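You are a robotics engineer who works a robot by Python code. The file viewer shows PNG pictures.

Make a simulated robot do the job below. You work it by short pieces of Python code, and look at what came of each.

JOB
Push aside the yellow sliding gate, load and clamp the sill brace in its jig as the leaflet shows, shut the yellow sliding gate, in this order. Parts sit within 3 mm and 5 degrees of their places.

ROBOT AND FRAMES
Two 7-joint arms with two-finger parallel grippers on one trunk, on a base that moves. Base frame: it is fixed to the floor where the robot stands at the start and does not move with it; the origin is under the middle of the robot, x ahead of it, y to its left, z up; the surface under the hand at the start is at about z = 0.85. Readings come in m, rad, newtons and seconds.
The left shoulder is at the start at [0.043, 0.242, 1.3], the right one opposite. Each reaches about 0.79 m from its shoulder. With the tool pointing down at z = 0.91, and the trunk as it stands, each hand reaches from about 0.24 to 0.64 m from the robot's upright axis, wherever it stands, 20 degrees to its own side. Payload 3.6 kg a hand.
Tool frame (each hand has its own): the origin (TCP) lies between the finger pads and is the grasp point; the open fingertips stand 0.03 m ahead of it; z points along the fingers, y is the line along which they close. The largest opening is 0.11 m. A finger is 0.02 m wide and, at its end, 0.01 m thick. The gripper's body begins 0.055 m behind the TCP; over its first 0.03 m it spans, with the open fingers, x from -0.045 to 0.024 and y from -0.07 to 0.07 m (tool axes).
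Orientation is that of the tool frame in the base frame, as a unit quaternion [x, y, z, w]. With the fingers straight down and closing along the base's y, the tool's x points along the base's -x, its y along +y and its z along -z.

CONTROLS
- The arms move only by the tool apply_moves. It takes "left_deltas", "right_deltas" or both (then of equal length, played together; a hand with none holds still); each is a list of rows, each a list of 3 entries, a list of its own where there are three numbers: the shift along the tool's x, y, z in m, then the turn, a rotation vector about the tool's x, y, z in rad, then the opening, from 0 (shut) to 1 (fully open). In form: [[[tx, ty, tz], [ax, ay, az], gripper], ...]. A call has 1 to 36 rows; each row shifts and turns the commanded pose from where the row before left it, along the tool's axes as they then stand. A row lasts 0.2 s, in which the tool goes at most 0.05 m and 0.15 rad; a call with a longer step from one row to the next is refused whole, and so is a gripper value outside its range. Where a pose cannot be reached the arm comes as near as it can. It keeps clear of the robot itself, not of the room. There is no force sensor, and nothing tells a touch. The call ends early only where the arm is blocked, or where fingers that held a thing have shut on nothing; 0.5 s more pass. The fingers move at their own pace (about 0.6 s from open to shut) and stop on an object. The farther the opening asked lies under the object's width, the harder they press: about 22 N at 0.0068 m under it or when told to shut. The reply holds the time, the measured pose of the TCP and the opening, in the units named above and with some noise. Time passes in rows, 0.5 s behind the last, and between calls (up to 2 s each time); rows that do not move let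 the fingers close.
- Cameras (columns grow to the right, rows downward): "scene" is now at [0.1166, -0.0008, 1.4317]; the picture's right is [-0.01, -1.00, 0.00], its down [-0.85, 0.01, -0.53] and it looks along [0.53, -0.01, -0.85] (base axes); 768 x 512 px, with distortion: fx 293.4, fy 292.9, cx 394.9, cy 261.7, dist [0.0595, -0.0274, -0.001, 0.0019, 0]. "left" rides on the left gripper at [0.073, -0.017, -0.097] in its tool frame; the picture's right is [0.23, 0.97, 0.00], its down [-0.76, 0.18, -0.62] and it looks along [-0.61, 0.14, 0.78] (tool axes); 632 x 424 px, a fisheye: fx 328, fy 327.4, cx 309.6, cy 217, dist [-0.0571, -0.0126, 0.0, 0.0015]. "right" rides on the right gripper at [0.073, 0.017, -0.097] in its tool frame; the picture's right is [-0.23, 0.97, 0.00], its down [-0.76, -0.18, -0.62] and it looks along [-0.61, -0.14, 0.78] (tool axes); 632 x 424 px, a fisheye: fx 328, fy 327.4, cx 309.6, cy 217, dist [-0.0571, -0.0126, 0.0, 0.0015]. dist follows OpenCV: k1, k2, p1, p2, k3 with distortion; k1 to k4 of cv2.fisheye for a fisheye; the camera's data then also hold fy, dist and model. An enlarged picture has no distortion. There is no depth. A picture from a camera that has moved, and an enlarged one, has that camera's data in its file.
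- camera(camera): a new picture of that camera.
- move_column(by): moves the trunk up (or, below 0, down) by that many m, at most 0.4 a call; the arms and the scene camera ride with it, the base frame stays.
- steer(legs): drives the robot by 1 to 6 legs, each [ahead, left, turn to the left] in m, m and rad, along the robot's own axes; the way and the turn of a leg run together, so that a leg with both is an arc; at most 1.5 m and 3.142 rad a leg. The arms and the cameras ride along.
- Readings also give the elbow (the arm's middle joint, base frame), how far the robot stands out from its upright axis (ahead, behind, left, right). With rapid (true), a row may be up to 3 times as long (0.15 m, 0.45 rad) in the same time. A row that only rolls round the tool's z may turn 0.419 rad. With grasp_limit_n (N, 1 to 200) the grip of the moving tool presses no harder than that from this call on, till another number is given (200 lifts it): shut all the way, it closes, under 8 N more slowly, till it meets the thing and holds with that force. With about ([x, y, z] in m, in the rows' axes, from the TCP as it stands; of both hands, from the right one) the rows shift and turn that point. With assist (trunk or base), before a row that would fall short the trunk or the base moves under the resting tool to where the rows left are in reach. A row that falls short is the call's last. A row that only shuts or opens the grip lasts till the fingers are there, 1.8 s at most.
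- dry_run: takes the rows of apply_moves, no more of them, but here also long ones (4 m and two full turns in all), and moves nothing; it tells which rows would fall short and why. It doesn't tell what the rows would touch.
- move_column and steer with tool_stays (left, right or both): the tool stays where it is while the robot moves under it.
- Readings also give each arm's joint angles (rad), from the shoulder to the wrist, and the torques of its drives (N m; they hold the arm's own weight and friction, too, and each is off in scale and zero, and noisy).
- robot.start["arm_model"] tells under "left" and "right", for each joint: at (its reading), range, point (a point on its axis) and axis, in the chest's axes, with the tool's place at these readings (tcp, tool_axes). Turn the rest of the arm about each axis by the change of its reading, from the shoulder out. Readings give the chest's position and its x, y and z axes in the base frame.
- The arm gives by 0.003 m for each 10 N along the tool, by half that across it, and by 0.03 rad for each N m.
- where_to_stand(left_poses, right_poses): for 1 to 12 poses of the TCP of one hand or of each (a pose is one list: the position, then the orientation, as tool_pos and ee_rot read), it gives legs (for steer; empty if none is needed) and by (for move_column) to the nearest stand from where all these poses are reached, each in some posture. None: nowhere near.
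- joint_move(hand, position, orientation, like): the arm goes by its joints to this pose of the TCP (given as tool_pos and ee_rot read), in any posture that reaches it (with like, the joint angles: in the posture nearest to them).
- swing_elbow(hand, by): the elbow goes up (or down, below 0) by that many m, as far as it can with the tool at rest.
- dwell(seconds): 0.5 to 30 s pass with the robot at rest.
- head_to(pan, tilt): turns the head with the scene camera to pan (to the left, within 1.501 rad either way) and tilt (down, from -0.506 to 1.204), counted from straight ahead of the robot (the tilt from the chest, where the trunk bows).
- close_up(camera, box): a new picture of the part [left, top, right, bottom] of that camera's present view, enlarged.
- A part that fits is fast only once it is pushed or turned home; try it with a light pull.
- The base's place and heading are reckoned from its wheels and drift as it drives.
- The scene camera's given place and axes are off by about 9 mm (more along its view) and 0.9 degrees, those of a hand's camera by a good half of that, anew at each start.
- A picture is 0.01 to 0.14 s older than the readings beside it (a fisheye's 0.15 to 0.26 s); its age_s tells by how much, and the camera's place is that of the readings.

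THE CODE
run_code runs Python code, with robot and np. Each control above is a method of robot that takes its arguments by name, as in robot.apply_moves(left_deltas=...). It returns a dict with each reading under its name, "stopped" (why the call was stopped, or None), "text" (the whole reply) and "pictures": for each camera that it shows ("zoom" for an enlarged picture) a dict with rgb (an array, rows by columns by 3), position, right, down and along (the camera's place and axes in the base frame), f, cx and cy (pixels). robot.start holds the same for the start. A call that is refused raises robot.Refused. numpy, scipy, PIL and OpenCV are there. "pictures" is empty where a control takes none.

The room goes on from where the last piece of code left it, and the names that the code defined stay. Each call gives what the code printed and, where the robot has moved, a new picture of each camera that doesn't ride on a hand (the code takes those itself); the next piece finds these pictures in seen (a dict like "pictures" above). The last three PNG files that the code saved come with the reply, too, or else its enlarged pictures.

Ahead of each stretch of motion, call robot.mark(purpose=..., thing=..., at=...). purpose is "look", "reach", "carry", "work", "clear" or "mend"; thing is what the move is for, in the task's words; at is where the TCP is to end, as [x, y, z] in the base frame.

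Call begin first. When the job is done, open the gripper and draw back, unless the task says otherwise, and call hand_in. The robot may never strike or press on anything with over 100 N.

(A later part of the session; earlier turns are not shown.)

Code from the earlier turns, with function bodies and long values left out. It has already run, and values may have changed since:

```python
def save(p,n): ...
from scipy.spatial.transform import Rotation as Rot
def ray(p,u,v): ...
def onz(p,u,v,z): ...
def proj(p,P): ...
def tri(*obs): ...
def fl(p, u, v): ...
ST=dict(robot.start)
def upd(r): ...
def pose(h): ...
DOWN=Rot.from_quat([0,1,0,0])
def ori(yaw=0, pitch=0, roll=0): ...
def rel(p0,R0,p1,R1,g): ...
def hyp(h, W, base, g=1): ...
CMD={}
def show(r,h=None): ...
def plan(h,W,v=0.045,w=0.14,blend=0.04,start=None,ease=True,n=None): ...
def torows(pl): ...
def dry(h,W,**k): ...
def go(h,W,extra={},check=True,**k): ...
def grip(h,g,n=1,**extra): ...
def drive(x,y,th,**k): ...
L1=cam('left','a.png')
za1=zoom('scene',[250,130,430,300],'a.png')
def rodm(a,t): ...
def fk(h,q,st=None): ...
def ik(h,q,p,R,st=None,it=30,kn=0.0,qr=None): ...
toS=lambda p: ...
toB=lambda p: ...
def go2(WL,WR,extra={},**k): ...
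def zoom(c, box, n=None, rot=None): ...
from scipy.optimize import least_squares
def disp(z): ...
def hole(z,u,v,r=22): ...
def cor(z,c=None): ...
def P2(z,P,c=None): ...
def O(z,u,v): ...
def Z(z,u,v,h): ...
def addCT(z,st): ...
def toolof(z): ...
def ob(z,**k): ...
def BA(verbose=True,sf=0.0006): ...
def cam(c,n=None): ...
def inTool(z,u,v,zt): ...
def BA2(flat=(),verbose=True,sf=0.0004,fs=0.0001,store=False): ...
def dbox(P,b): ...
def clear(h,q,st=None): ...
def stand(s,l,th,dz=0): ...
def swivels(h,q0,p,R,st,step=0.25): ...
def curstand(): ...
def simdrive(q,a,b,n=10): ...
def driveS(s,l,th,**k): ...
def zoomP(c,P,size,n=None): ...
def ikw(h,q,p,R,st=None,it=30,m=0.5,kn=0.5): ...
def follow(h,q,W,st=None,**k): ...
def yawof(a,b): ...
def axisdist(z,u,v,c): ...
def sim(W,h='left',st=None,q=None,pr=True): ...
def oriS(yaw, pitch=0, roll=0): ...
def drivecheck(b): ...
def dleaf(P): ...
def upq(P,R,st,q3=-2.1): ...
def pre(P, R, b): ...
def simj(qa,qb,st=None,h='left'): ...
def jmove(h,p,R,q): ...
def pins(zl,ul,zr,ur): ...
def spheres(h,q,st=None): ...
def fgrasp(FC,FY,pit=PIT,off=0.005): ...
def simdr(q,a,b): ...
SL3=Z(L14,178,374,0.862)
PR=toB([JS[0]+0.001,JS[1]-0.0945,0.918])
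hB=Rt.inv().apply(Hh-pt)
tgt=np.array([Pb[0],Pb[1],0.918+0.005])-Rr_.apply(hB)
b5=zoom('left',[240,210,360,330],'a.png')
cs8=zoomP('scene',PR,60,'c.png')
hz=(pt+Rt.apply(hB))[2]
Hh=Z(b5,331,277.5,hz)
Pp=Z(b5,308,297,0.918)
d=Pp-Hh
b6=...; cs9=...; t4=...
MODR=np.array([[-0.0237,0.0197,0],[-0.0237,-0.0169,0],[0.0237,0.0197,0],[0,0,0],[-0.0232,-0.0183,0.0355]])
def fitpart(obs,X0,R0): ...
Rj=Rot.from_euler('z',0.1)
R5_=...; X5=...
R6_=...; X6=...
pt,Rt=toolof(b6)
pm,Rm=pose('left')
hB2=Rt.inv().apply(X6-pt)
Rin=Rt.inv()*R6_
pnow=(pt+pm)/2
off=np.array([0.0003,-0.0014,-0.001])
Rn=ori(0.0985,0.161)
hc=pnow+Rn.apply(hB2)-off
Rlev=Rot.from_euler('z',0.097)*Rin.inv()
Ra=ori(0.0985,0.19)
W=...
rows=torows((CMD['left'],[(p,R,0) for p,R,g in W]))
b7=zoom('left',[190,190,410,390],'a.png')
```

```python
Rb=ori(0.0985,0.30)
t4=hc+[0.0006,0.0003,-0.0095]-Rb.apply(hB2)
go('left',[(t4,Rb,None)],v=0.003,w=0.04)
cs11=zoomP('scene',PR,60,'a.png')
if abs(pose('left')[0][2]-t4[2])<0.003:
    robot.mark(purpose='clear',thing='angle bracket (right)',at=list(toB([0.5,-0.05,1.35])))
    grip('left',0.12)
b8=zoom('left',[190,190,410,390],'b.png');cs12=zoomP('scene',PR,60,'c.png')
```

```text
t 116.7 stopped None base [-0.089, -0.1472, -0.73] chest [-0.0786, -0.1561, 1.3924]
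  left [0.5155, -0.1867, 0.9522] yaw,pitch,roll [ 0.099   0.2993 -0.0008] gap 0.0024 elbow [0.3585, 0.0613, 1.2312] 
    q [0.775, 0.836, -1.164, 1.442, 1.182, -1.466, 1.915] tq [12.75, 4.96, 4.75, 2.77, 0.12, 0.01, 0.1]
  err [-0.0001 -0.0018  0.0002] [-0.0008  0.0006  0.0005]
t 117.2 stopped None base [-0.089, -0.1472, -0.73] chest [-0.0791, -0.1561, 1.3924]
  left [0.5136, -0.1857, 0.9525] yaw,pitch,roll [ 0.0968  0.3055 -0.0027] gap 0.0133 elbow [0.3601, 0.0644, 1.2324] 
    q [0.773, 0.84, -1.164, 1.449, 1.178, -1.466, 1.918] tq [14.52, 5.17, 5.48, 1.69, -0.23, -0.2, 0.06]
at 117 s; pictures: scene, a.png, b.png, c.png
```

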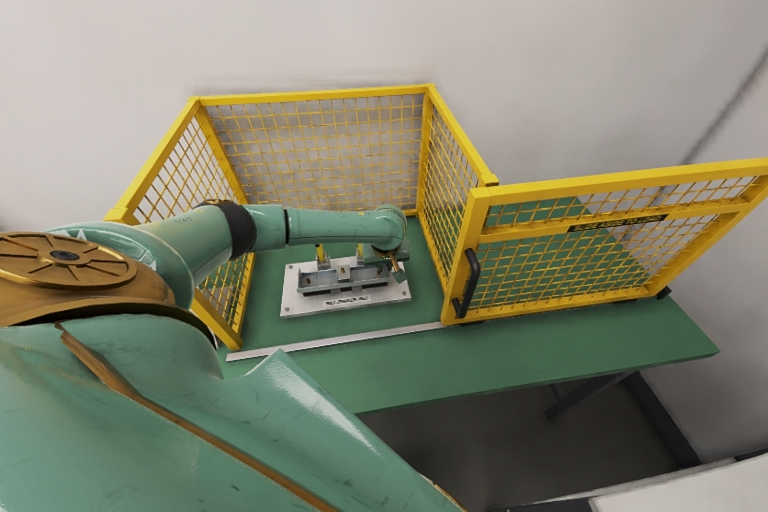

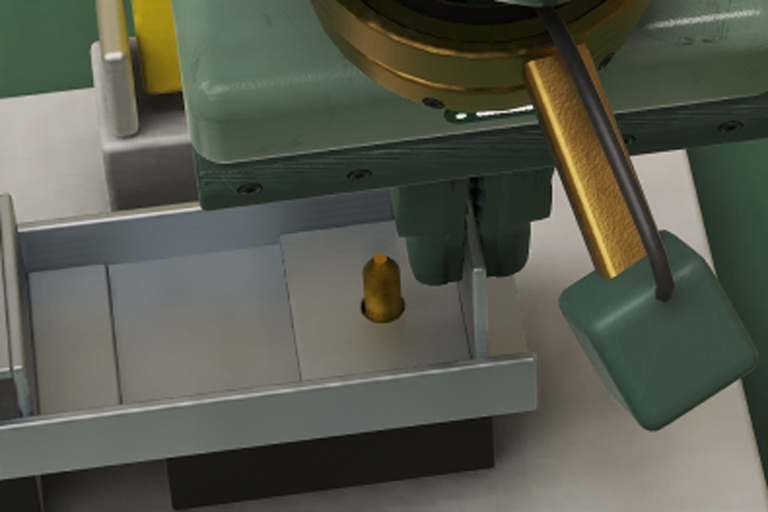

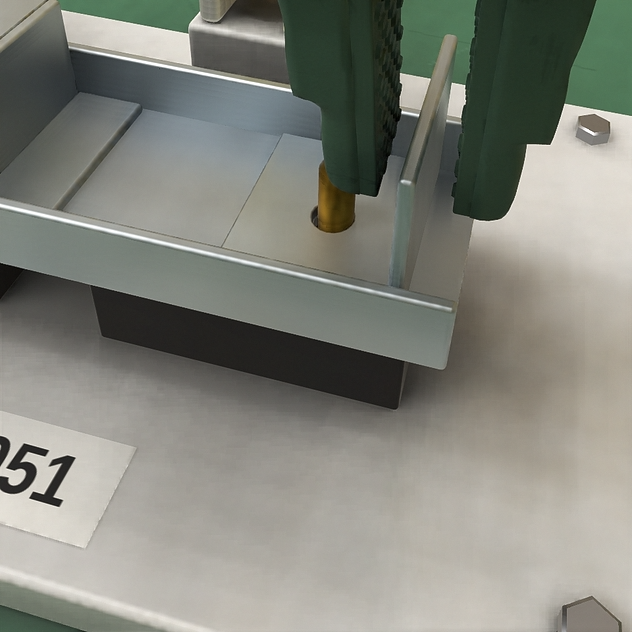

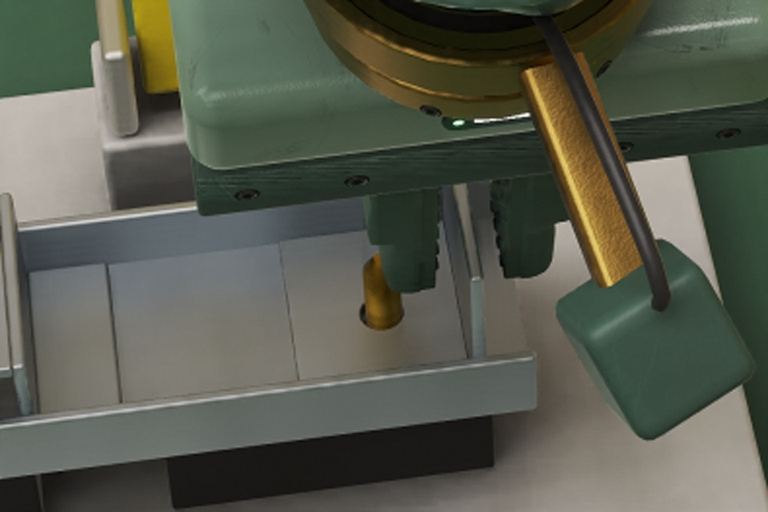

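```python
RS=ori(0.098-np.pi/2-0.08);ZS=0.8835
s3=np.array([SL3[0],SL3[1],ZS])
SP,SJ=(0.06,0.28,-0.73),(-0.15,-0.15,-0.73)
p,R=pre(toB([0.675,0.42,1.345]),RS,SP);print(toS(p))
W1=[(t4+[-0.004,0,0.11],None,None),(toB([0.52,-0.2,1.2]),ori(-0.5,0.1),0.3),(toB([0.52,-0.13,1.34]),ori(-1.1,0.05),0.3),(p,R,0.3)]
q,c=sim(W1);simdr(q,curstand(),SP);st=stand(*SP)
W2=[(s3+[0.045,0,0.24],RS,None),(s3+[0.035,0,0.08],RS,None),(s3+[0,0,0.04],RS,None),(s3,RS,None)]
q,c=sim(W2,st=st,q=q)
for qq in swivels('left',q,s3,RS,st,0.3)[:5]:
    print(np.round(qq,2),clear('left',qq,st))
    bp=toB([0.48,-0.14,1.345])+toB([SP[0]-SJ[0],SP[1]-SJ[1],0])
    W3=[(s3+[0.005,0,0.04],RS,None),(s3+[0.045,-0.02,0.12],RS,None),(toB([0.69,0.37,1.33]),RS,None),(bp,RS,None)]
    q,c=sim(W3,st=st,q=qq);simdr(q,SP,SJ)
    q,c=sim([(PR+[0,0,0.12],RS,None),(PR+[0,0,0.016],RS,None)],st=stand(*SJ),q=q)
dry('left',W1)
```

```text
[0.5133 0.0013 1.345 ]
[0.057, 0.048, 0.041, 0.035, 0.034, 0.037, 0.043, 0.05, 0.055, 0.063, 0.074, 0.086, 0.091, 0.092, 0.091, 0.09] (0.034, 'upper', 'ltop') ikerr 0.0 [ 1.85  1.56 -1.36  1.7   2.83 -2.75  0.51] elbow [0.3427 0.1963 1.406 ]
drive (0.051, 'body', 'wall')
[0.051, 0.05, 0.049, 0.049, 0.048, 0.049, 0.051, 0.054, 0.058, 0.073, 0.051, 0.045] (0.045, 'fore', 'leaf') ikerr 0.0 [ 1.08  1.3  -2.14  1.41  1.73 -0.58 -0.53] elbow [0.5304 0.562  1.3262]
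[ 1.24  1.27 -2.37  1.41  1.79 -0.5  -0.56] (0.047, 'fore', 'leaf')
[0.054, 0.071, 0.06, 0.05, 0.047, 0.045, 0.044, 0.042, 0.04, 0.039, 0.037, 0.036, 0.036, 0.036] (0.036, 'body', 'wall') ikerr 0.0 [ 1.99  1.22 -1.63  1.53  2.62 -2.41  0.42] elbow [0.5495 0.5254 1.4423]
drive (0.036, 'body', 'wall')
[0.124, 0.111, 0.1, 0.092, 0.086, 0.084, 0.086, 0.086, 0.046, 0.011, 0.009] (0.009, 'body', 'armR') ikerr 0.0 [ 1.09  0.77 -1.6   0.87  1.87 -1.22 -0.37] elbow [ 0.3364 -0.0296  1.2715]
[ 1.08  1.3  -2.14  1.41  1.73 -0.58 -0.53] (0.045, 'fore', 'leaf')
[0.054, 0.071, 0.06, 0.05, 0.047, 0.045, 0.044, 0.042, 0.04, 0.039, 0.037, 0.036, 0.036, 0.036] (0.036, 'body', 'wall') ikerr 0.0 [ 1.97  1.22 -1.61  1.53  2.62 -2.43  0.43] elbow [0.5499 0.525  1.4407]
drive (0.036, 'body', 'wall')
[0.123, 0.11, 0.099, 0.09, 0.084, 0.082, 0.084, 0.086, 0.046, 0.011, 0.009] (0.009, 'body', 'armR') ikerr 0.0 [ 1.08  0.77 -1.58  0.87  1.86 -1.23 -0.37] elbow [ 0.3358 -0.0289  1.2699]
[ 0.91  1.32 -1.91  1.41  1.69 -0.64 -0.52] (0.042, 'fore', 'leaf')
[0.052, 0.071, 0.06, 0.05, 0.047, 0.045, 0.044, 0.042, 0.04, 0.039, 0.037, 0.036, 0.036, 0.036] (0.036, 'body', 'wall') ikerr 0.0 [ 1.89  1.22 -1.5   1.53  2.64 -2.49  0.48] elbow [0.5518 0.523  1.4332]
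drive (0.036, 'body', 'wall')
[0.116, 0.103, 0.092, 0.083, 0.077, 0.074, 0.077, 0.085, 0.046, 0.011, 0.009] (0.009, 'body', 'armR') ikerr 0.0 [ 1.03  0.76 -1.47  0.87  1.8  -1.27 -0.35] elbow [ 0.3327 -0.026   1.2624]
[ 0.73  1.33 -1.68  1.41  1.66 -0.7  -0.51] (0.04, 'fore', 'leaf')
[0.05, 0.071, 0.06, 0.05, 0.047, 0.045, 0.044, 0.042, 0.04, 0.039, 0.037, 0.036, 0.036, 0.036] (0.036, 'body', 'wall') ikerr 0.0 [ 1.83  1.22 -1.42  1.53  2.65 -2.53  0.51] elbow [0.553  0.5215 1.4282]
drive (0.036, 'body', 'wall')
[0.113, 0.099, 0.087, 0.078, 0.072, 0.069, 0.073, 0.082, 0.046, 0.011, 0.009] (0.009, 'body', 'armR') ikerr 0.0 [ 0.99  0.76 -1.39  0.87  1.76 -1.31 -0.35] elbow [ 0.3304 -0.0244  1.2572]
[ 0.54  1.33 -1.45  1.41  1.63 -0.75 -0.5 ] (0.038, 'fore', 'leaf')
[0.048, 0.071, 0.06, 0.05, 0.047, 0.045, 0.044, 0.042, 0.04, 0.039, 0.037, 0.036, 0.036, 0.036] (0.036, 'body', 'wall') ikerr 0.0 [ 1.81  1.22 -1.39  1.53  2.66 -2.55  0.53] elbow [0.5535 0.5206 1.4257]
drive (0.036, 'body', 'wall')
[0.111, 0.097, 0.085, 0.076, 0.07, 0.068, 0.072, 0.081, 0.046, 0.011, 0.009] (0.009, 'body', 'armR') ikerr 0.0 [ 0.98  0.76 -1.36  0.87  1.74 -1.32 -0.35] elbow [ 0.3293 -0.0238  1.255 ]
16 rows: every row is in reach
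at 117 s; pictures: scene
```

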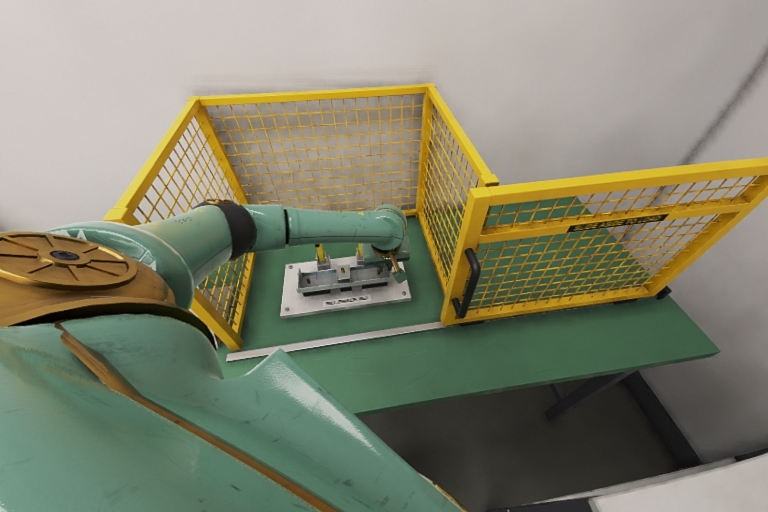

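```python
W1=[(t4+[-0.004,0,0.1],None,None),(toB([0.545,-0.23,1.2]),ori(-0.5,0.1),0.3),(toB([0.53,-0.15,1.34]),ori(-1.1,0.05),0.3),(p,R,0.3)]
q,c=sim(W1)
go('left',W1,blend=0.05)
js8=zoom('scene',[275,225,415,325],'c.png')
c=drivecheck(SP);print(c)
if c[0]>0.04:
    robot.mark(purpose='reach',thing='sleeve behind the leaflet',at=list(s3))
    driveS(*SP)
    L16=cam('left','a.png')
    W2=[(s3+[0.045,0,0.24],RS,None),(s3+[0.03,0,0.06],RS,None)]
    q,c=sim(W2+[(s3,RS,None)])
    if c>0.03:
        go('left',W2)
        d1=zoomP('left',SL3,80,'b.png');addCT(d1,ST)
```

```text
[0.057, 0.048, 0.043, 0.042, 0.047, 0.057, 0.069, 0.075, 0.075, 0.078, 0.087, 0.095, 0.094, 0.093, 0.091, 0.09] (0.042, 'upper', 'lpost') ikerr 0.0 [ 1.89  1.56 -1.4   1.7   2.83 -2.75  0.51] elbow [0.3426 0.1963 1.4061]
t 120.9 stopped None base [-0.089, -0.1472, -0.73] chest [-0.0794, -0.1561, 1.3927]
  left [0.5104, 0.0437, 1.3434] yaw,pitch,roll [-1.5524  0.0071  0.0013] gap 0.0313 elbow [0.3257, 0.2255, 1.4074] 
    q [1.693, 1.56, -1.204, 1.702, 2.813, -2.728, 0.504] tq [7.24, -1.21, 5.73, -0.39, -0.08, -0.14, 0.14]
  err [-0.0007 -0.0032 -0.0016] [-0.0071 -0.0015  0.0004]
(0.052, 'body', 'wall')
t 125.2 stopped None base [0.0324, 0.2751, -0.73] chest [0.0429, 0.2705, 1.3926]
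  left [0.6335, 0.4678, 1.3438] yaw,pitch,roll [-1.5595  0.0057 -0.    ] gap 0.0313 elbow [0.4483, 0.6485, 1.406] 
    q [1.693, 1.557, -1.203, 1.7, 2.82, -2.738, 0.517] tq [7.75, -1.59, 5.86, -0.66, -0.08, -0.07, 0.06]
  right [-0.0125, -0.2568, 1.2203] yaw,pitch,roll [-0.7196  0.3044  0.0008] gap 0.0541 elbow [-0.3189, -0.1345, 1.484] 
    q [0.496, 1.922, -0.634, 2.295, -1.915, 1.18, -2.887] tq [4.21, 14.26, 7.62, -3.6, -0.43, -0.32, 0.14]
[0.052, 0.051, 0.05, 0.049, 0.048, 0.049, 0.052, 0.056, 0.059, 0.067, 0.055, 0.044] (0.044, 'fore', 'leaf') ikerr 0.0 [ 1.07  1.31 -2.13  1.4   1.75 -0.57 -0.57] elbow [0.528  0.5583 1.3266]
t 127.8 stopped None base [0.0323, 0.275, -0.73] chest [0.0422, 0.2695, 1.3922]
  left [0.618, 0.5179, 0.9441] yaw,pitch,roll [-1.551  -0.0014  0.0014] gap 0.0313 elbow [0.4616, 0.6267, 1.353] 
    q [1.145, 1.445, -1.983, 1.48, 1.803, -0.824, -0.562] tq [7.83, 6.43, 4.18, -1.04, -0.14, -0.09, 0.12]
  err [-0.0016 -0.0022  0.0006] [ 0.0014 -0.0014  0.0018]
at 128 s; pictures: scene, c.png, a.png, b.png
```

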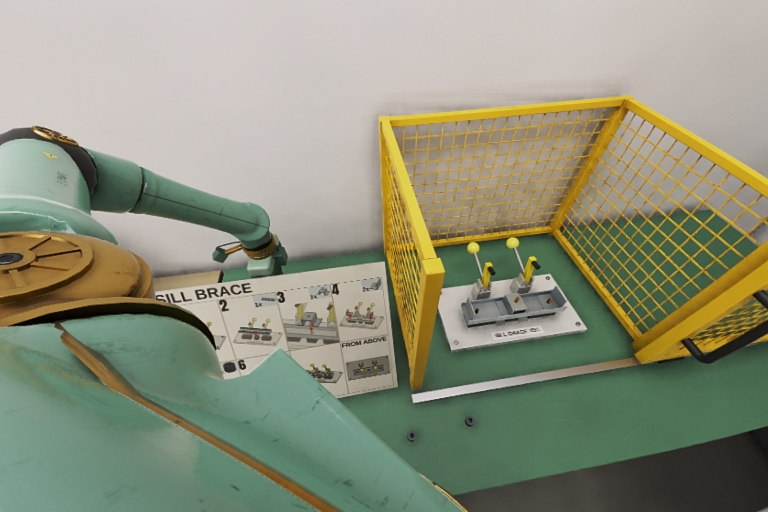

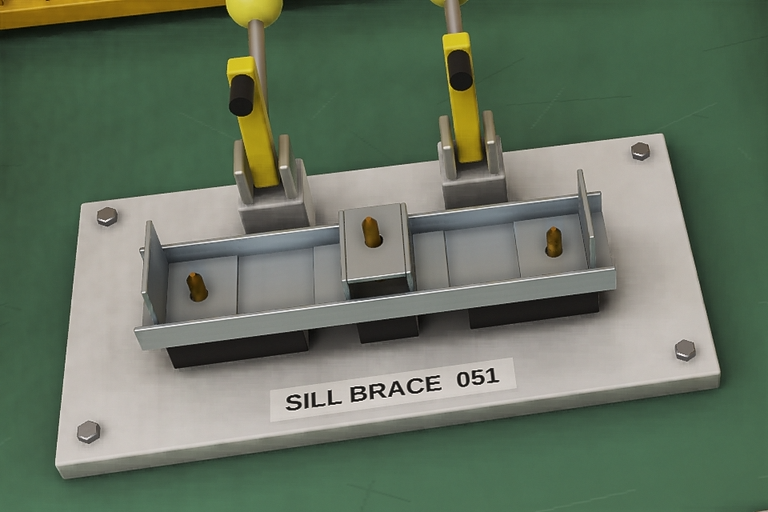

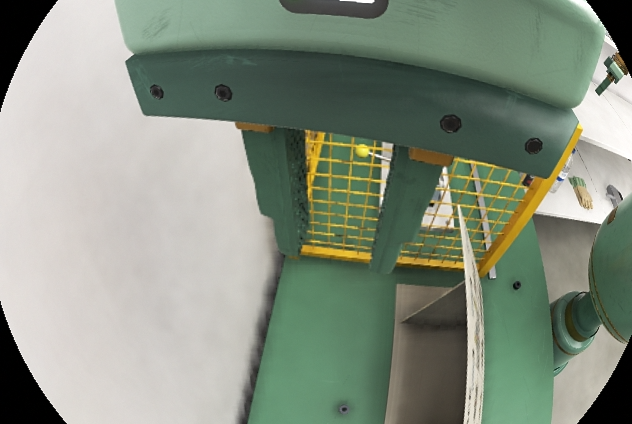

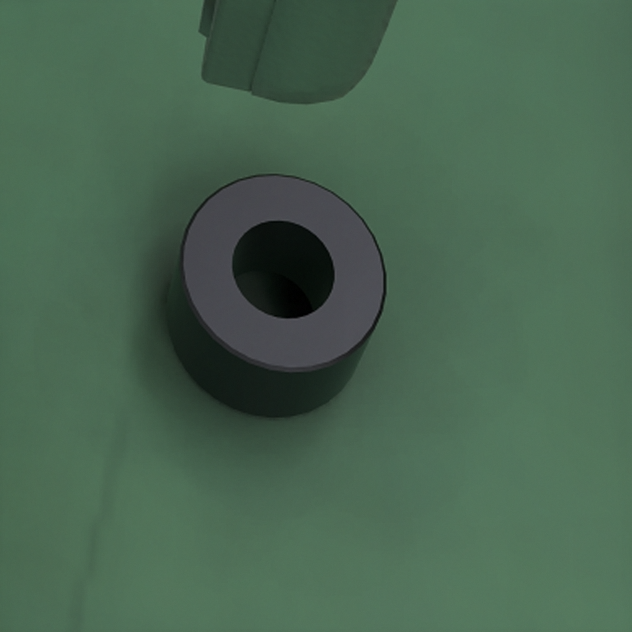

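```python
def trackerr(z): return (toolof(z)[0]+pose('left')[0])/2-CMD['left'][0]
S_=Z(d1,284,269,0.862);print(S_,np.linalg.norm(Z(d1,182,262,0.862)-Z(d1,386,282,0.862)),np.linalg.norm(Z(d1,232,264,0.862)-Z(d1,335,274,0.862)),trackerr(d1))
s3=np.array([S_[0],S_[1],ZS])-trackerr(d1)*[0.7,0.7,0]
W=[(s3+[0,0,0.028],RS,None),(s3,RS,None)];q,c=sim(W)
if c>0.03:
    go('left',W,v=0.022,blend=0.012)
    grip('left',0,grasp_limit_n=12)
    d2=zoom('left',[280,190,400,310],'a.png');addCT(d2,ST);print(trackerr(d2))
```

```text
[0.5914 0.5179 0.862 ] 0.017441970591847905 0.008814357609962496 [-0.0013 -0.0019  0.0002]
[0.07, 0.05, 0.045] (0.045, 'fore', 'leaf') ikerr 0.0 [ 1.01  1.32 -2.05  1.39  1.76 -0.6  -0.58] elbow [0.5255 0.5594 1.3236]
t 129.1 stopped None base [0.0323, 0.275, -0.73] chest [0.0424, 0.2695, 1.3944]
  left [0.5925, 0.5193, 0.8828] yaw,pitch,roll [-1.551   0.0015  0.0042] gap 0.0313 elbow [0.4769, 0.6027, 1.3253] 
    q [1.044, 1.307, -2.098, 1.388, 1.763, -0.579, -0.572] tq [8.16, 7.49, 2.93, -1.08, -0.16, -0.14, 0.14]
  err [ 0.0002  0.     -0.0007] [-0.0014 -0.0043  0.0018]
t 130.1 stopped None base [0.0323, 0.275, -0.73] chest [0.0423, 0.2695, 1.3944]
  left [0.5929, 0.5197, 0.883] yaw,pitch,roll [-1.551  -0.0014  0.0014] gap 0.0172 elbow [0.4769, 0.6027, 1.3253] 
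    q [1.044, 1.307, -2.096, 1.384, 1.768, -0.583, -0.578] tq [8.0, 6.15, 2.93, -1.32, -0.11, -0.08, 0.14]
[ 0.0005 -0.0002 -0.0003]
at 130 s; pictures: scene, a.png
```

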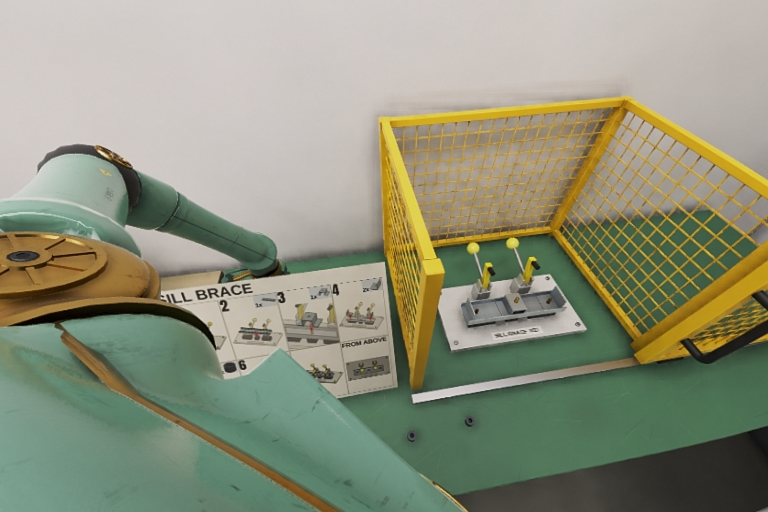

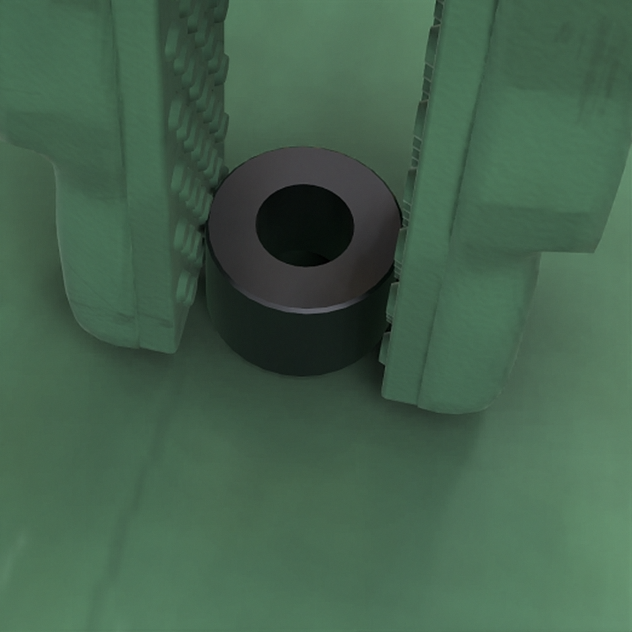

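```python
hS=inTool(d2,305,225,0.0212);print(hS)
robot.mark(purpose='carry',thing='sleeve (right pin)',at=list(PR+[0,0,0.016]))
bp=toB([0.475,-0.14,1.345])+toB([SP[0]-SJ[0],SP[1]-SJ[1],0])
W3=[(s3+[0.005,0,0.04],RS,None),(s3+[0.045,-0.02,0.12],RS,None),(toB([0.685,0.37,1.33]),RS,None),(bp,RS,None)]
q,c=sim(W3)
if c>0.03:
    go('left',W3,blend=0.05)
    c=drivecheck(SJ);print(c)
    if c[0]>0.03:
        driveS(*SJ);L17=cam('left','a.png')
        W=[(PR+[-0.008,0.004,0.1],RS,None)];q,c=sim(W)
        if c>0.035:
            go('left',W)
            d3=zoom('left',[240,180,440,380],'b.png');addCT(d3,ST);cs13=zoomP('scene',PR+[0,0,0.03],110,'c.png')
```

```text
[-0.     -0.0001  0.0212]
[0.056, 0.074, 0.057, 0.048, 0.046, 0.045, 0.044, 0.044, 0.043, 0.042, 0.041, 0.041, 0.041, 0.041] (0.041, 'body', 'wall') ikerr 0.0 [ 1.95  1.25 -1.57  1.56  2.63 -2.45  0.45] elbow [0.5463 0.5246 1.4375]
t 133.4 stopped None base [0.0323, 0.275, -0.73] chest [0.0424, 0.27, 1.3928]
  left [0.6566, 0.3495, 1.3487] yaw,pitch,roll [-1.551  -0.0014  0.0014] gap 0.0171 elbow [0.4983, 0.5662, 1.4324] 
    q [1.908, 1.239, -1.506, 1.546, 2.653, -2.506, 0.496] tq [11.82, -3.36, 6.32, -0.6, -0.16, -0.01, 0.05]
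  err [ 0.0001 -0.0002  0.0037] [ 0.0014 -0.0014  0.0018]
(0.041, 'body', 'wall')
t 136.3 stopped None base [-0.1286, -0.1543, -0.724] chest [-0.121, -0.1621, 1.3917]
  left [0.4948, -0.0812, 1.3459] yaw,pitch,roll [-1.551   0.      0.0028] gap 0.0171 elbow [0.3347, 0.1401, 1.4351] 
    q [1.906, 1.241, -1.504, 1.545, 2.653, -2.505, 0.492] tq [11.84, -3.63, 6.33, -0.79, -0.06, 0.0, 0.05]
  right [-0.173, -0.6876, 1.2211] yaw,pitch,roll [-0.7174  0.303  -0.0022] gap 0.0541 elbow [-0.4811, -0.5633, 1.4822] 
    q [0.492, 1.923, -0.63, 2.295, -1.913, 1.176, -2.885] tq [4.08, 14.74, 7.54, -3.51, -0.51, -0.14, 0.17]
[0.111, 0.098, 0.086, 0.076, 0.069, 0.064, 0.065, 0.072, 0.067] (0.064, 'upper', 'lpost') ikerr 0.0 [ 1.18  0.95 -1.51  1.23  1.85 -1.45 -0.1 ] elbow [0.3559 0.0237 1.3091]
t 138.6 stopped None base [-0.1285, -0.154, -0.724] chest [-0.121, -0.161, 1.3925]
  left [0.5151, -0.1626, 1.0177] yaw,pitch,roll [-1.551  -0.0014  0.0043] gap 0.0171 elbow [0.3548, 0.0557, 1.3058] 
    q [1.157, 0.944, -1.475, 1.237, 1.831, -1.471, -0.086] tq [16.11, 4.38, 5.56, 0.31, -0.02, -0.13, 0.11]
  err [-0.0001 -0.0009 -0.0003] [ 0.0015 -0.0042  0.0018]
at 139 s; pictures: scene, a.png, b.png, c.png
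```

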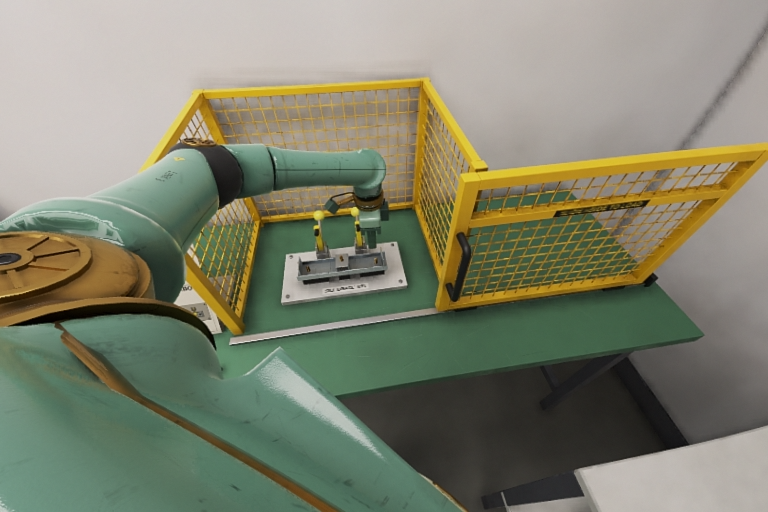

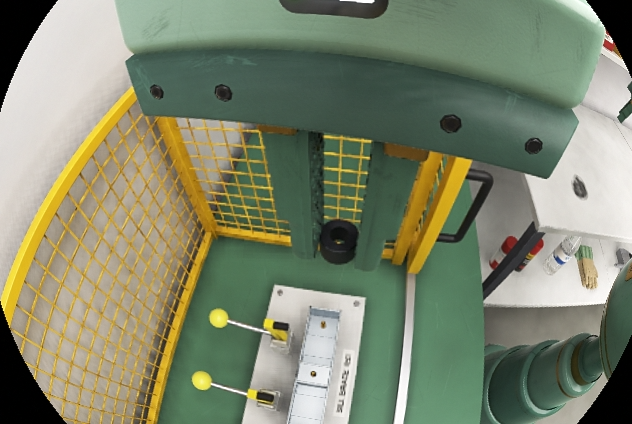

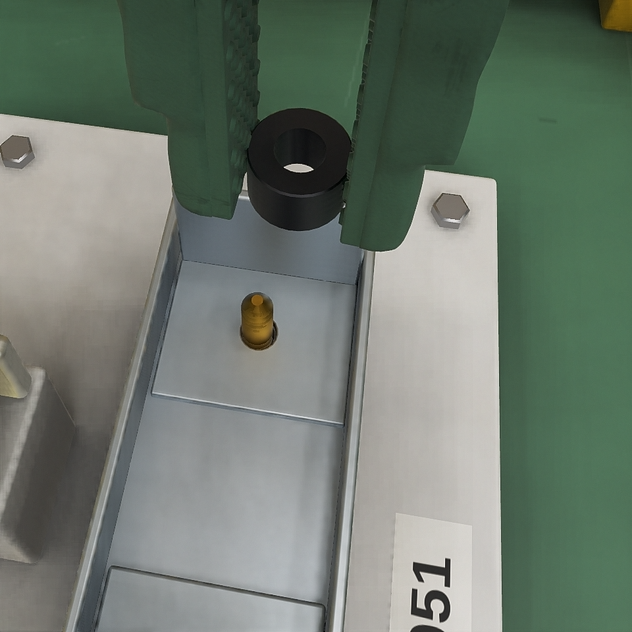

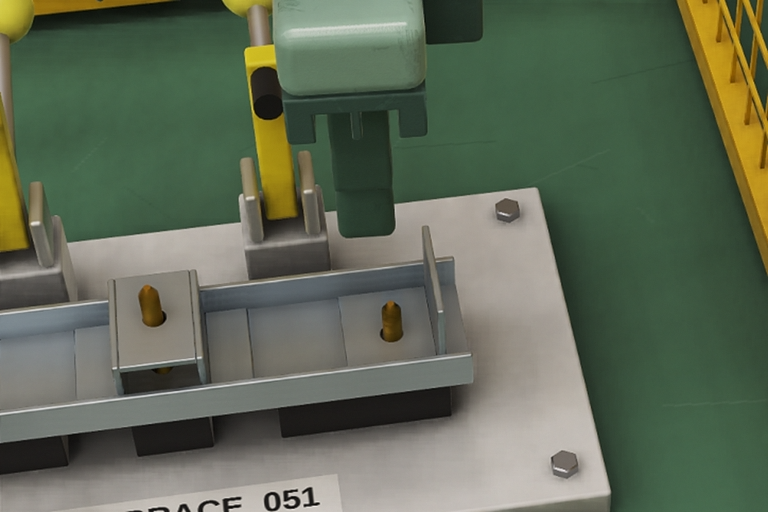

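```python
Pt=Z(d3,257,300,0.918);Pb=Z(d3,259,334,0.9);c1,c2=Z(d3,152,394,0.9),Z(d3,345,424,0.9);print(Pt,Pb,c1,c2,(c1+c2)/2-Pt,inTool(d3,299,150,0.0212),'scene',Z(cs13,392,303,0.918))
refR=(Pt+Pb)/2-(c1+c2)/2
PRn=(Pt+Pb)/2
tgt=np.array([PRn[0],PRn[1],0.918+0.003+0.0332])-trackerr(d3)*[0.5,0.5,0]
go('left',[(tgt+[0,0,0.03],None,None),(tgt,None,None)],v=0.02,blend=0.01)
d4=zoom('left',[265,190,415,340],'a.png');addCT(d4,ST);cs14=zoomP('scene',PR+[0,0,0.03],90,'c.png');print(trackerr(d4))
```

```text
[ 0.5246 -0.1682  0.918 ] [ 0.5239 -0.167   0.9   ] [ 0.5457 -0.1456  0.9   ] [ 0.4981 -0.1504  0.9   ] [-0.0027  0.0202 -0.018 ] [-0.     -0.      0.0212] scene [ 0.5245 -0.1678  0.918 ]
t 139.8 stopped None base [-0.1285, -0.154, -0.724] chest [-0.1208, -0.1612, 1.3924]
  left [0.523, -0.1666, 0.9557] yaw,pitch,roll [-1.551   0.      0.0028] gap 0.0171 elbow [0.3444, 0.021, 1.2715] 
    q [1.052, 0.803, -1.452, 0.979, 1.78, -1.337, -0.253] tq [16.75, 5.01, 4.57, 0.16, -0.17, -0.05, 0.13]
  err [-0.0012  0.0006  0.0015] [ 0.     -0.0028  0.0018]
[-0.0013  0.0001  0.0018]
at 140 s; pictures: scene, a.png, c.png
```

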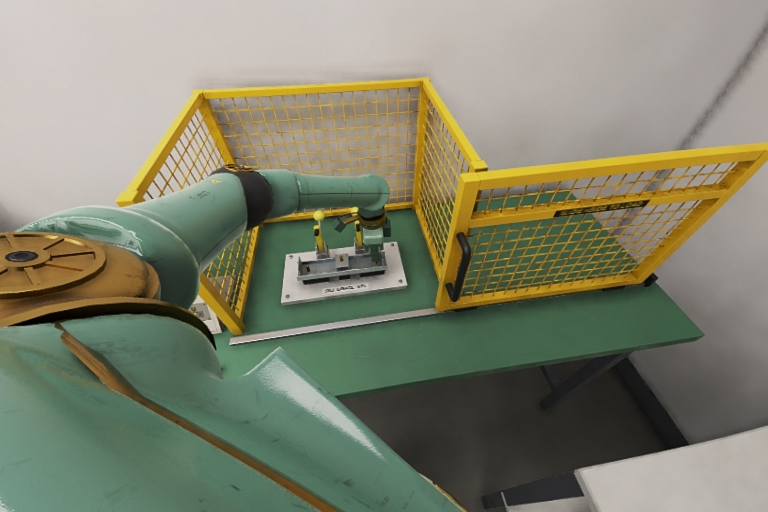

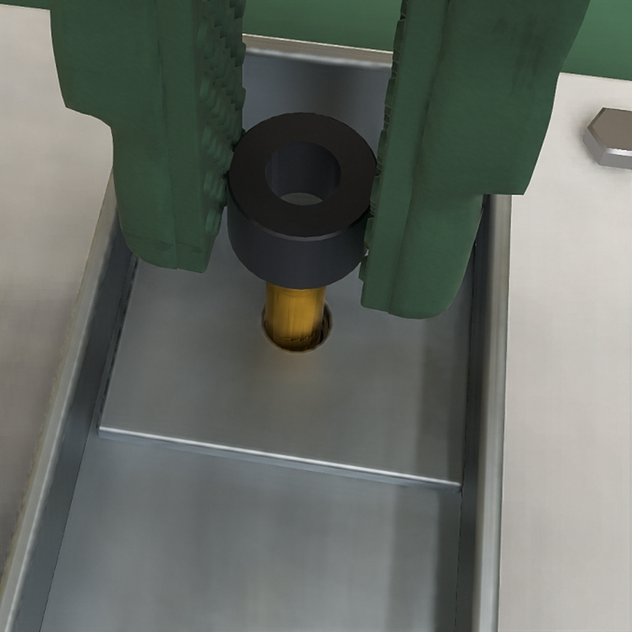

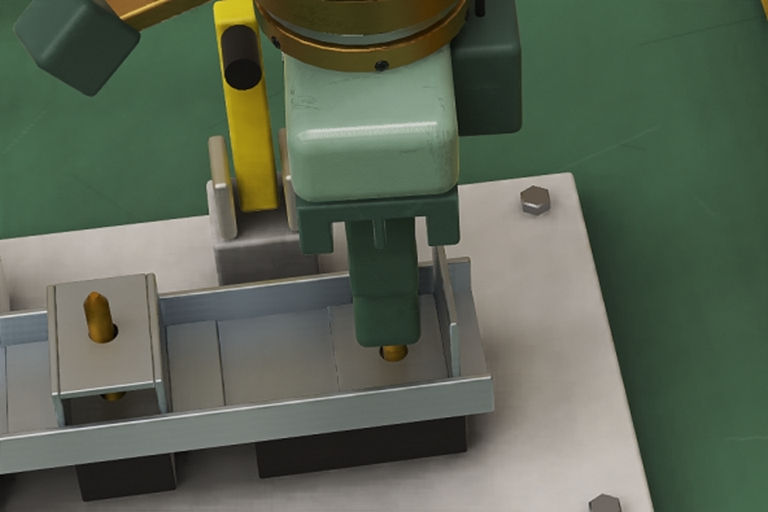

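```python
pt,Rt=toolof(d4);Sw=pt+Rt.apply([0,0,0.0332]);Pb=Z(d4,295,322,0.9);Pc=(Z(d4,99,429,0.9)+Z(d4,462,486,0.9))/2+refR
print(Sw,Pb,Pc)
print('scene: finger',P2(cs14,pt+Rt.apply([0,-0.018,0.029])),'seen 388,343; pin',P2(cs14,Pb),'seen 395.5,352', 'mm/px',np.linalg.norm(Pb-cs14['position'])/cs14['f']*1000)
d=(Pb+Pc)/2-Sw;d[2]=0;print(d)
if np.linalg.norm(d)<0.003:
    t3=tgt+d+[0,0,-0.003];t4=t3.copy();t4[2]=0.9+0.0332+0.003-trackerr(d4)[2]
    go('left',[(t3,None,None),(t4,None,None)],v=0.004,blend=0)
    d5=zoom('left',[265,190,415,340],'a.png');print(trackerr(d5))
```

```text
[ 0.5228 -0.1675  0.923 ] [ 0.5224 -0.1663  0.9   ] [ 0.5225 -0.1669  0.909 ]
scene: finger [[395.2213 340.3807]] seen 388,343; pin [[392.7969 354.2646]] seen 395.5,352 mm/px 0.3352300040412973
[-0.0003  0.0009  0.    ]
t 141.2 stopped None base [-0.1285, -0.154, -0.724] chest [-0.1207, -0.1613, 1.3924]
  left [0.5242, -0.1697, 0.9354] yaw,pitch,roll [-1.5482 -0.0014  0.0043] gap 0.017 elbow [0.336, 0.009, 1.2603] 
    q [1.021, 0.763, -1.445, 0.908, 1.763, -1.295, -0.298] tq [14.57, 4.09, 4.01, 0.2, 0.3, -0.31, 0.07]
  err [ 0.0003 -0.0034  0.001 ] [ 0.0015 -0.0042  0.0046]
[ 0.0004 -0.0024  0.001 ]
at 141 s; pictures: scene, a.png
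```

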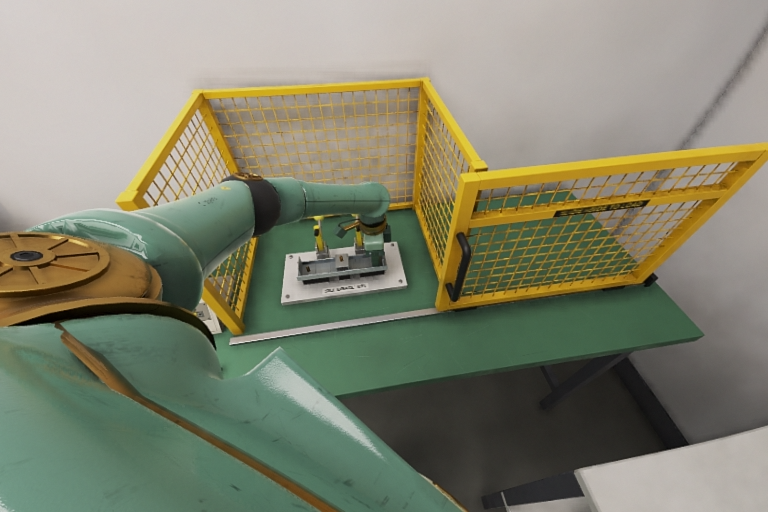

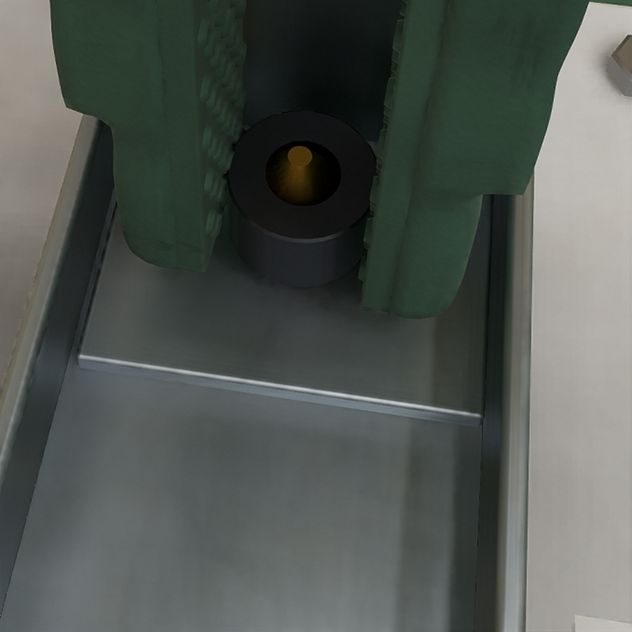

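```python
t5=t4+[0,-0.0015,-0.0015]
go('left',[(t5,None,None)])
robot.mark(purpose='clear',thing='sleeve (right pin)',at=list(t5+[0,0,0.1]))
grip('left',0.215)
d6=zoom('left',[265,190,415,340],'a.png')
L1['cam']='left'
SA1,SA2=Z(za1,343,452,0.862),Z(za1,511,441,0.862);print(SA1,SA2,Z(L1,451,367,0.862),Z(L1,508,365,0.862),toS(SA1),toS(SA2))
pu=t5+[0,0,0.085]
q1,c=sim([(pu,None,None)])
for q in swivels('left',q1,pu,RS,None,0.4)[:10]:
    print(np.round(q,2),round(fk('left',q)[0][3][2],3))
    RP=ori(-1.0)
    q2,c=sim([(toB([0.4,-0.17,1.02]),None,0.3),(toB([0.27,-0.06,0.98]),RP,None),([SA2[0],SA2[1],0.945],RP,None),([SA2[0],SA2[1],ZS],RP,None)],q=q)
    q3,c=sim([([SA2[0],SA2[1]-0.01,0.95],RP,None),(toB([0.33,-0.09,1.0]),None,0),(toB([0.5,-0.117,1.03]),RS,None),(toB([0.505,-0.117,0.96]),RS,None)],q=q2)
```

```text
t 141.8 stopped None base [-0.1285, -0.154, -0.724] chest [-0.1215, -0.1609, 1.3925]
  left [0.5239, -0.1683, 0.9353] yaw,pitch,roll [-1.5453 -0.0042  0.0043] gap 0.017 elbow [0.3399, 0.0086, 1.2599] 
    q [1.021, 0.75, -1.443, 0.888, 1.766, -1.297, -0.307] tq [15.11, 3.22, 3.93, 0.51, 0.0, 0.17, 0.11]
  err [ 0.     -0.0005  0.0024] [ 0.0043 -0.0042  0.0075]
t 142.6 stopped None base [-0.1285, -0.154, -0.724] chest [-0.1209, -0.1612, 1.3924]
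  left [0.5223, -0.1677, 0.9341] yaw,pitch,roll [-1.551  -0.0028  0.0029] gap 0.0237 elbow [0.339, 0.0071, 1.2595] 
    q [1.019, 0.754, -1.445, 0.895, 1.765, -1.295, -0.302] tq [16.17, 4.13, 4.39, -0.26, -0.06, -0.12, 0.08]
[0.2576 0.209  0.862 ] [0.2755 0.0869 0.862 ] [0.2565 0.2152 0.862 ] [0.2745 0.0943 0.862 ] [0.2751 0.1853 0.862 ] [0.2822 0.062  0.862 ]
[0.015, 0.051, 0.069] (0.015, 'body', 'armR') ikerr 0.0 [ 1.15  0.9  -1.45  1.16  1.83 -1.49 -0.11] elbow [0.3547 0.0131 1.3025]
[ 1.62  0.8  -2.34  1.16  2.23 -1.06 -0.31] 1.378
[0.067, 0.078, 0.084, 0.064, 0.048, 0.035, 0.032, 0.033, 0.039, 0.041, 0.027, 0.02] (0.02, 'fore', 'lwall') ikerr 0.0 [ 0.89  1.43 -2.15  1.9   0.77 -0.59  0.97] elbow [0.3054 0.1807 1.3365]
[0.028, 0.039, 0.034, 0.03, 0.027, 0.029, 0.03, 0.035, 0.04, 0.042, 0.036, 0.023] (0.023, 'body', 'armR') ikerr 0.0 [ 1.17  1.07 -1.78  1.22  1.87 -1.13 -0.34] elbow [0.3517 0.0647 1.3151]
[ 1.48  0.86 -2.05  1.16  2.07 -1.2  -0.23] 1.354
[0.067, 0.078, 0.08, 0.063, 0.048, 0.035, 0.031, 0.033, 0.039, 0.041, 0.027, 0.02] (0.02, 'fore', 'lwall') ikerr 0.0 [ 0.89  1.43 -2.15  1.9   0.77 -0.59  0.97] elbow [0.3054 0.1807 1.3365]
[0.028, 0.039, 0.034, 0.03, 0.027, 0.029, 0.03, 0.035, 0.04, 0.042, 0.036, 0.023] (0.023, 'body', 'armR') ikerr 0.0 [ 1.17  1.07 -1.78  1.22  1.87 -1.13 -0.34] elbow [0.3517 0.0647 1.3151]
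[ 1.32  0.9  -1.75  1.16  1.95 -1.34 -0.17] 1.329
[0.067, 0.065, 0.05, 0.039, 0.034, 0.027, 0.029, 0.033, 0.039, 0.041, 0.027, 0.021] (0.021, 'fore', 'ltop') ikerr 0.0 [ 0.88  1.43 -2.14  1.9   0.78 -0.59  0.96] elbow [0.3052 0.181  1.3363]
[0.028, 0.039, 0.034, 0.03, 0.027, 0.029, 0.03, 0.034, 0.04, 0.041, 0.036, 0.023] (0.023, 'body', 'armR') ikerr 0.0 [ 1.17  1.07 -1.77  1.22  1.87 -1.13 -0.34] elbow [0.3516 0.0648 1.3149]
[ 1.15  0.9  -1.45  1.16  1.84 -1.49 -0.12] 1.302
[0.066, 0.041, 0.025, 0.016, 0.018, 0.019, 0.027, 0.034, 0.039, 0.039, 0.03, 0.026] (0.016, 'upper', 'lpost') ikerr 0.0 [ 0.61  1.45 -1.85  1.9   0.81 -0.62  0.91] elbow [0.2985 0.1889 1.3331]
[0.03, 0.038, 0.034, 0.03, 0.024, 0.021, 0.02, 0.021, 0.022, 0.022, 0.023, 0.023] (0.02, 'fore', 'ltop') ikerr 0.0 [ 0.98  1.07 -1.47  1.22  1.78 -1.24 -0.31] elbow [0.3433 0.0746 1.2947]
[ 0.98  0.87 -1.14  1.16  1.73 -1.64 -0.09] 1.275
[0.058, 0.027, 0.007, -0.0, 0.008, 0.015, 0.027, 0.035, 0.039, 0.038, 0.032, 0.031] (-0.0, 'upper', 'ltop') ikerr 0.0 [ 0.29  1.45 -1.49  1.9   0.85 -0.65  0.85] elbow [0.2914 0.1968 1.3295]
[0.033, 0.037, 0.033, 0.03, 0.022, 0.015, 0.009, 0.007, 0.004, 0.004, 0.012, 0.02] (0.004, 'upper', 'lpost') ikerr 0.0 [ 0.76  1.04 -1.1   1.22  1.68 -1.39 -0.29] elbow [0.3307 0.0818 1.2677]
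[ 0.83  0.81 -0.83  1.16  1.62 -1.8  -0.08] 1.246
[0.062, 0.031, 0.01, 0.001, 0.008, 0.018, 0.029, 0.037, 0.038, 0.037, 0.036, 0.037] (0.001, 'upper', 'lpost') ikerr 0.0 [-0.1   1.44 -1.07  1.9   0.89 -0.69  0.79] elbow [0.2816 0.2064 1.3244]
[0.036, 0.036, 0.033, 0.031, 0.022, 0.013, 0.005, 0.001, -0.001, 0.007, 0.021, 0.023] (-0.001, 'upper', 'ltop') ikerr 0.0 [ 0.55  0.95 -0.71  1.22  1.56 -1.58 -0.28] elbow [0.3126 0.0823 1.2337]
[ 0.71  0.7  -0.53  1.16  1.49 -1.96 -0.08] 1.217
[0.067, 0.051, 0.033, 0.03, 0.037, 0.047, 0.056, 0.055, 0.037, 0.031, 0.037, 0.037] (0.03, 'upper', 'lpost') ikerr 0.0001 [-0.68  1.3  -0.36  1.9   0.99 -0.84  0.6 ] elbow [0.2449 0.2339 1.3034]
[0.04, 0.031, 0.032, 0.042, 0.041, 0.035, 0.024, 0.017, 0.018, 0.025, 0.036, 0.023] (0.017, 'fore', 'lpost') ikerr 0.0 [ 0.43  0.84 -0.41  1.22  1.44 -1.74 -0.29] elbow [0.2936 0.0735 1.2028]
[ 0.64  0.56 -0.25  1.16  1.34 -2.12 -0.11] 1.19
[0.067, 0.078, 0.083, 0.085, 0.096, 0.114, 0.13, 0.119, 0.078, 0.045, 0.037, 0.037] (0.037, 'body', 'lpost') ikerr 0.0 [-0.69  0.49  0.34  1.9   1.07 -1.56  0.06] elbow [0.0611 0.222  1.1699]
[0.04, 0.05, 0.077, 0.107, 0.105, 0.092, 0.075, 0.062, 0.059, 0.065, 0.036, 0.023] (0.023, 'body', 'armR') ikerr 0.0 [ 0.37  0.65 -0.08  1.22  1.27 -1.94 -0.34] elbow [0.2681 0.0483 1.1676]
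[ 0.62  0.41  0.01  1.16  1.14 -2.25 -0.19] 1.172
[0.067, 0.078, 0.101, 0.125, 0.132, 0.147, 0.154, 0.119, 0.078, 0.045, 0.037, 0.037] (0.037, 'body', 'lpost') ikerr 0.0 [-0.62  0.33  0.45  1.9   1.04 -1.7  -0.05] elbow [0.0323 0.1904 1.1434]
[0.04, 0.05, 0.077, 0.114, 0.129, 0.12, 0.103, 0.09, 0.078, 0.069, 0.036, 0.023] (0.023, 'body', 'armR') ikerr 0.0 [ 0.37  0.57  0.05  1.22  1.18 -2.01 -0.38] elbow [0.2574 0.0328 1.1554]
[ 0.64  0.26  0.24  1.16  0.91 -2.3  -0.32] 1.164
[0.067, 0.078, 0.101, 0.125, 0.154, 0.167, 0.154, 0.119, 0.078, 0.045, 0.037, 0.037] (0.037, 'body', 'lpost') ikerr 0.0 [-0.43  0.04  0.69  1.9   0.92 -1.9  -0.29] elbow [-0.0022  0.1074  1.1029]
[0.04, 0.05, 0.077, 0.114, 0.147, 0.143, 0.114, 0.09, 0.078, 0.069, 0.036, 0.023] (0.023, 'body', 'armR') ikerr 0.0 [ 0.37  0.54  0.1   1.22  1.15 -2.04 -0.4 ] elbow [0.2534 0.0261 1.1512]
at 143 s; pictures: scene, a.png
```

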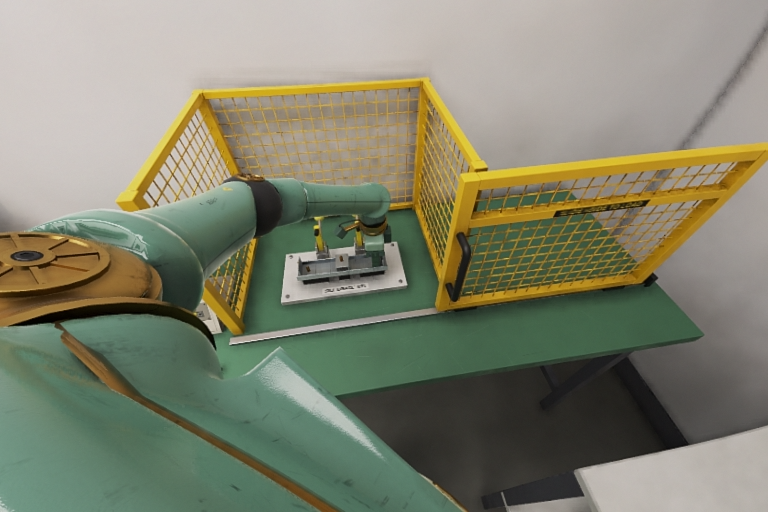

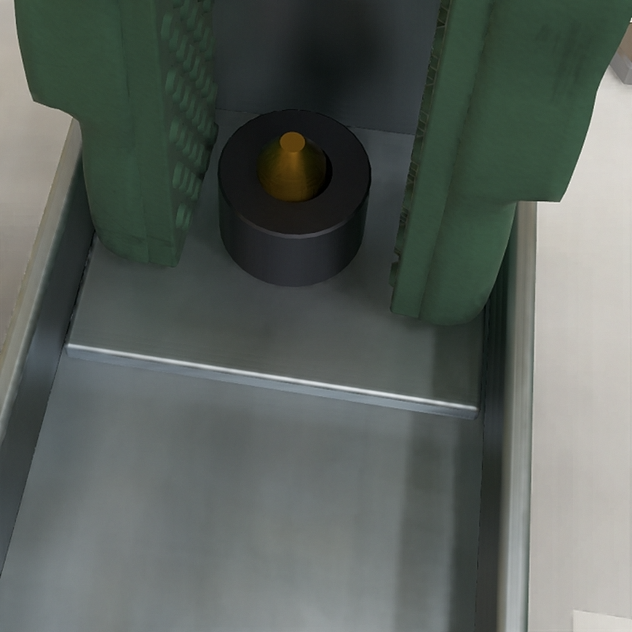

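```python
go('left',[(pu,None,None)],v=0.035)
SA2=np.array([0.275,0.091,0.862])
robot.mark(purpose='reach',thing='sleeve in front of the cage',at=[SA2[0],SA2[1],ZS])
show(robot.swing_elbow(hand='left',by=float(1.172-ST['left_elbow'][2])),'left')
W=[(toB([0.36,-0.12,1.0]),None,0.3),([SA2[0]-0.008,SA2[1]-0.003,0.945],None,None)]
q,c=sim(W+[([SA2[0],SA2[1],ZS],None,None)])
if c>0.04 and dry('left',W+[([SA2[0],SA2[1],ZS],None,None)]):
    go('left',W,blend=0.08)
    e1=zoomP('left',SA2,90,'b.png');addCT(e1,ST)
```

```text
t 144.3 stopped None base [-0.1285, -0.154, -0.724] chest [-0.1209, -0.1611, 1.3926]
  left [0.5213, -0.1699, 1.0209] yaw,pitch,roll [-1.551  -0.0028  0.0029] gap 0.0237 elbow [0.3506, 0.0454, 1.3045] 
    q [1.166, 0.913, -1.471, 1.185, 1.841, -1.485, -0.103] tq [15.56, 4.22, 5.43, 0.18, -0.14, -0.08, 0.11]
  err [-0.0026 -0.0021  0.003 ] [ 0.0029 -0.0028  0.0018]
t 146.2 stopped None base [-0.1285, -0.154, -0.724] chest [-0.1212, -0.1615, 1.3929]
  left [0.5219, -0.1688, 1.0186] yaw,pitch,roll [-1.5482 -0.     -0.0028] gap 0.0237 elbow [0.2839, -0.0113, 1.1744] 
    q [0.618, 0.473, -0.089, 1.182, 1.244, -2.224, -0.129] tq [16.01, 6.18, 2.38, 4.94, -0.15, -0.01, 0.15]
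[0.066, 0.07, 0.092, 0.12, 0.127, 0.101, 0.076, 0.065, 0.067, 0.058, 0.056] (0.056, 'body', 'lpost') ikerr 0.0 [-0.61  0.31  0.47  1.9   1.04 -1.71 -0.62] elbow [0.0282 0.1865 1.1416]
11 rows: every row is in reach
t 148.7 stopped None base [-0.1285, -0.154, -0.724] chest [-0.1212, -0.161, 1.3926]
  left [0.2659, 0.0848, 0.947] yaw,pitch,roll [-1.5453 -0.      0.    ] gap 0.0321 elbow [-0.0015, 0.2018, 1.1559] 
    q [-0.682, 0.309, 0.557, 2.136, 1.204, -1.946, -0.45] tq [-1.75, 5.39, 2.92, 4.87, -0.03, -0.16, 0.14]
  err [-0.0011 -0.0032  0.002 ] [ 0.     -0.      0.0075]
at 149 s; pictures: scene, b.png
```

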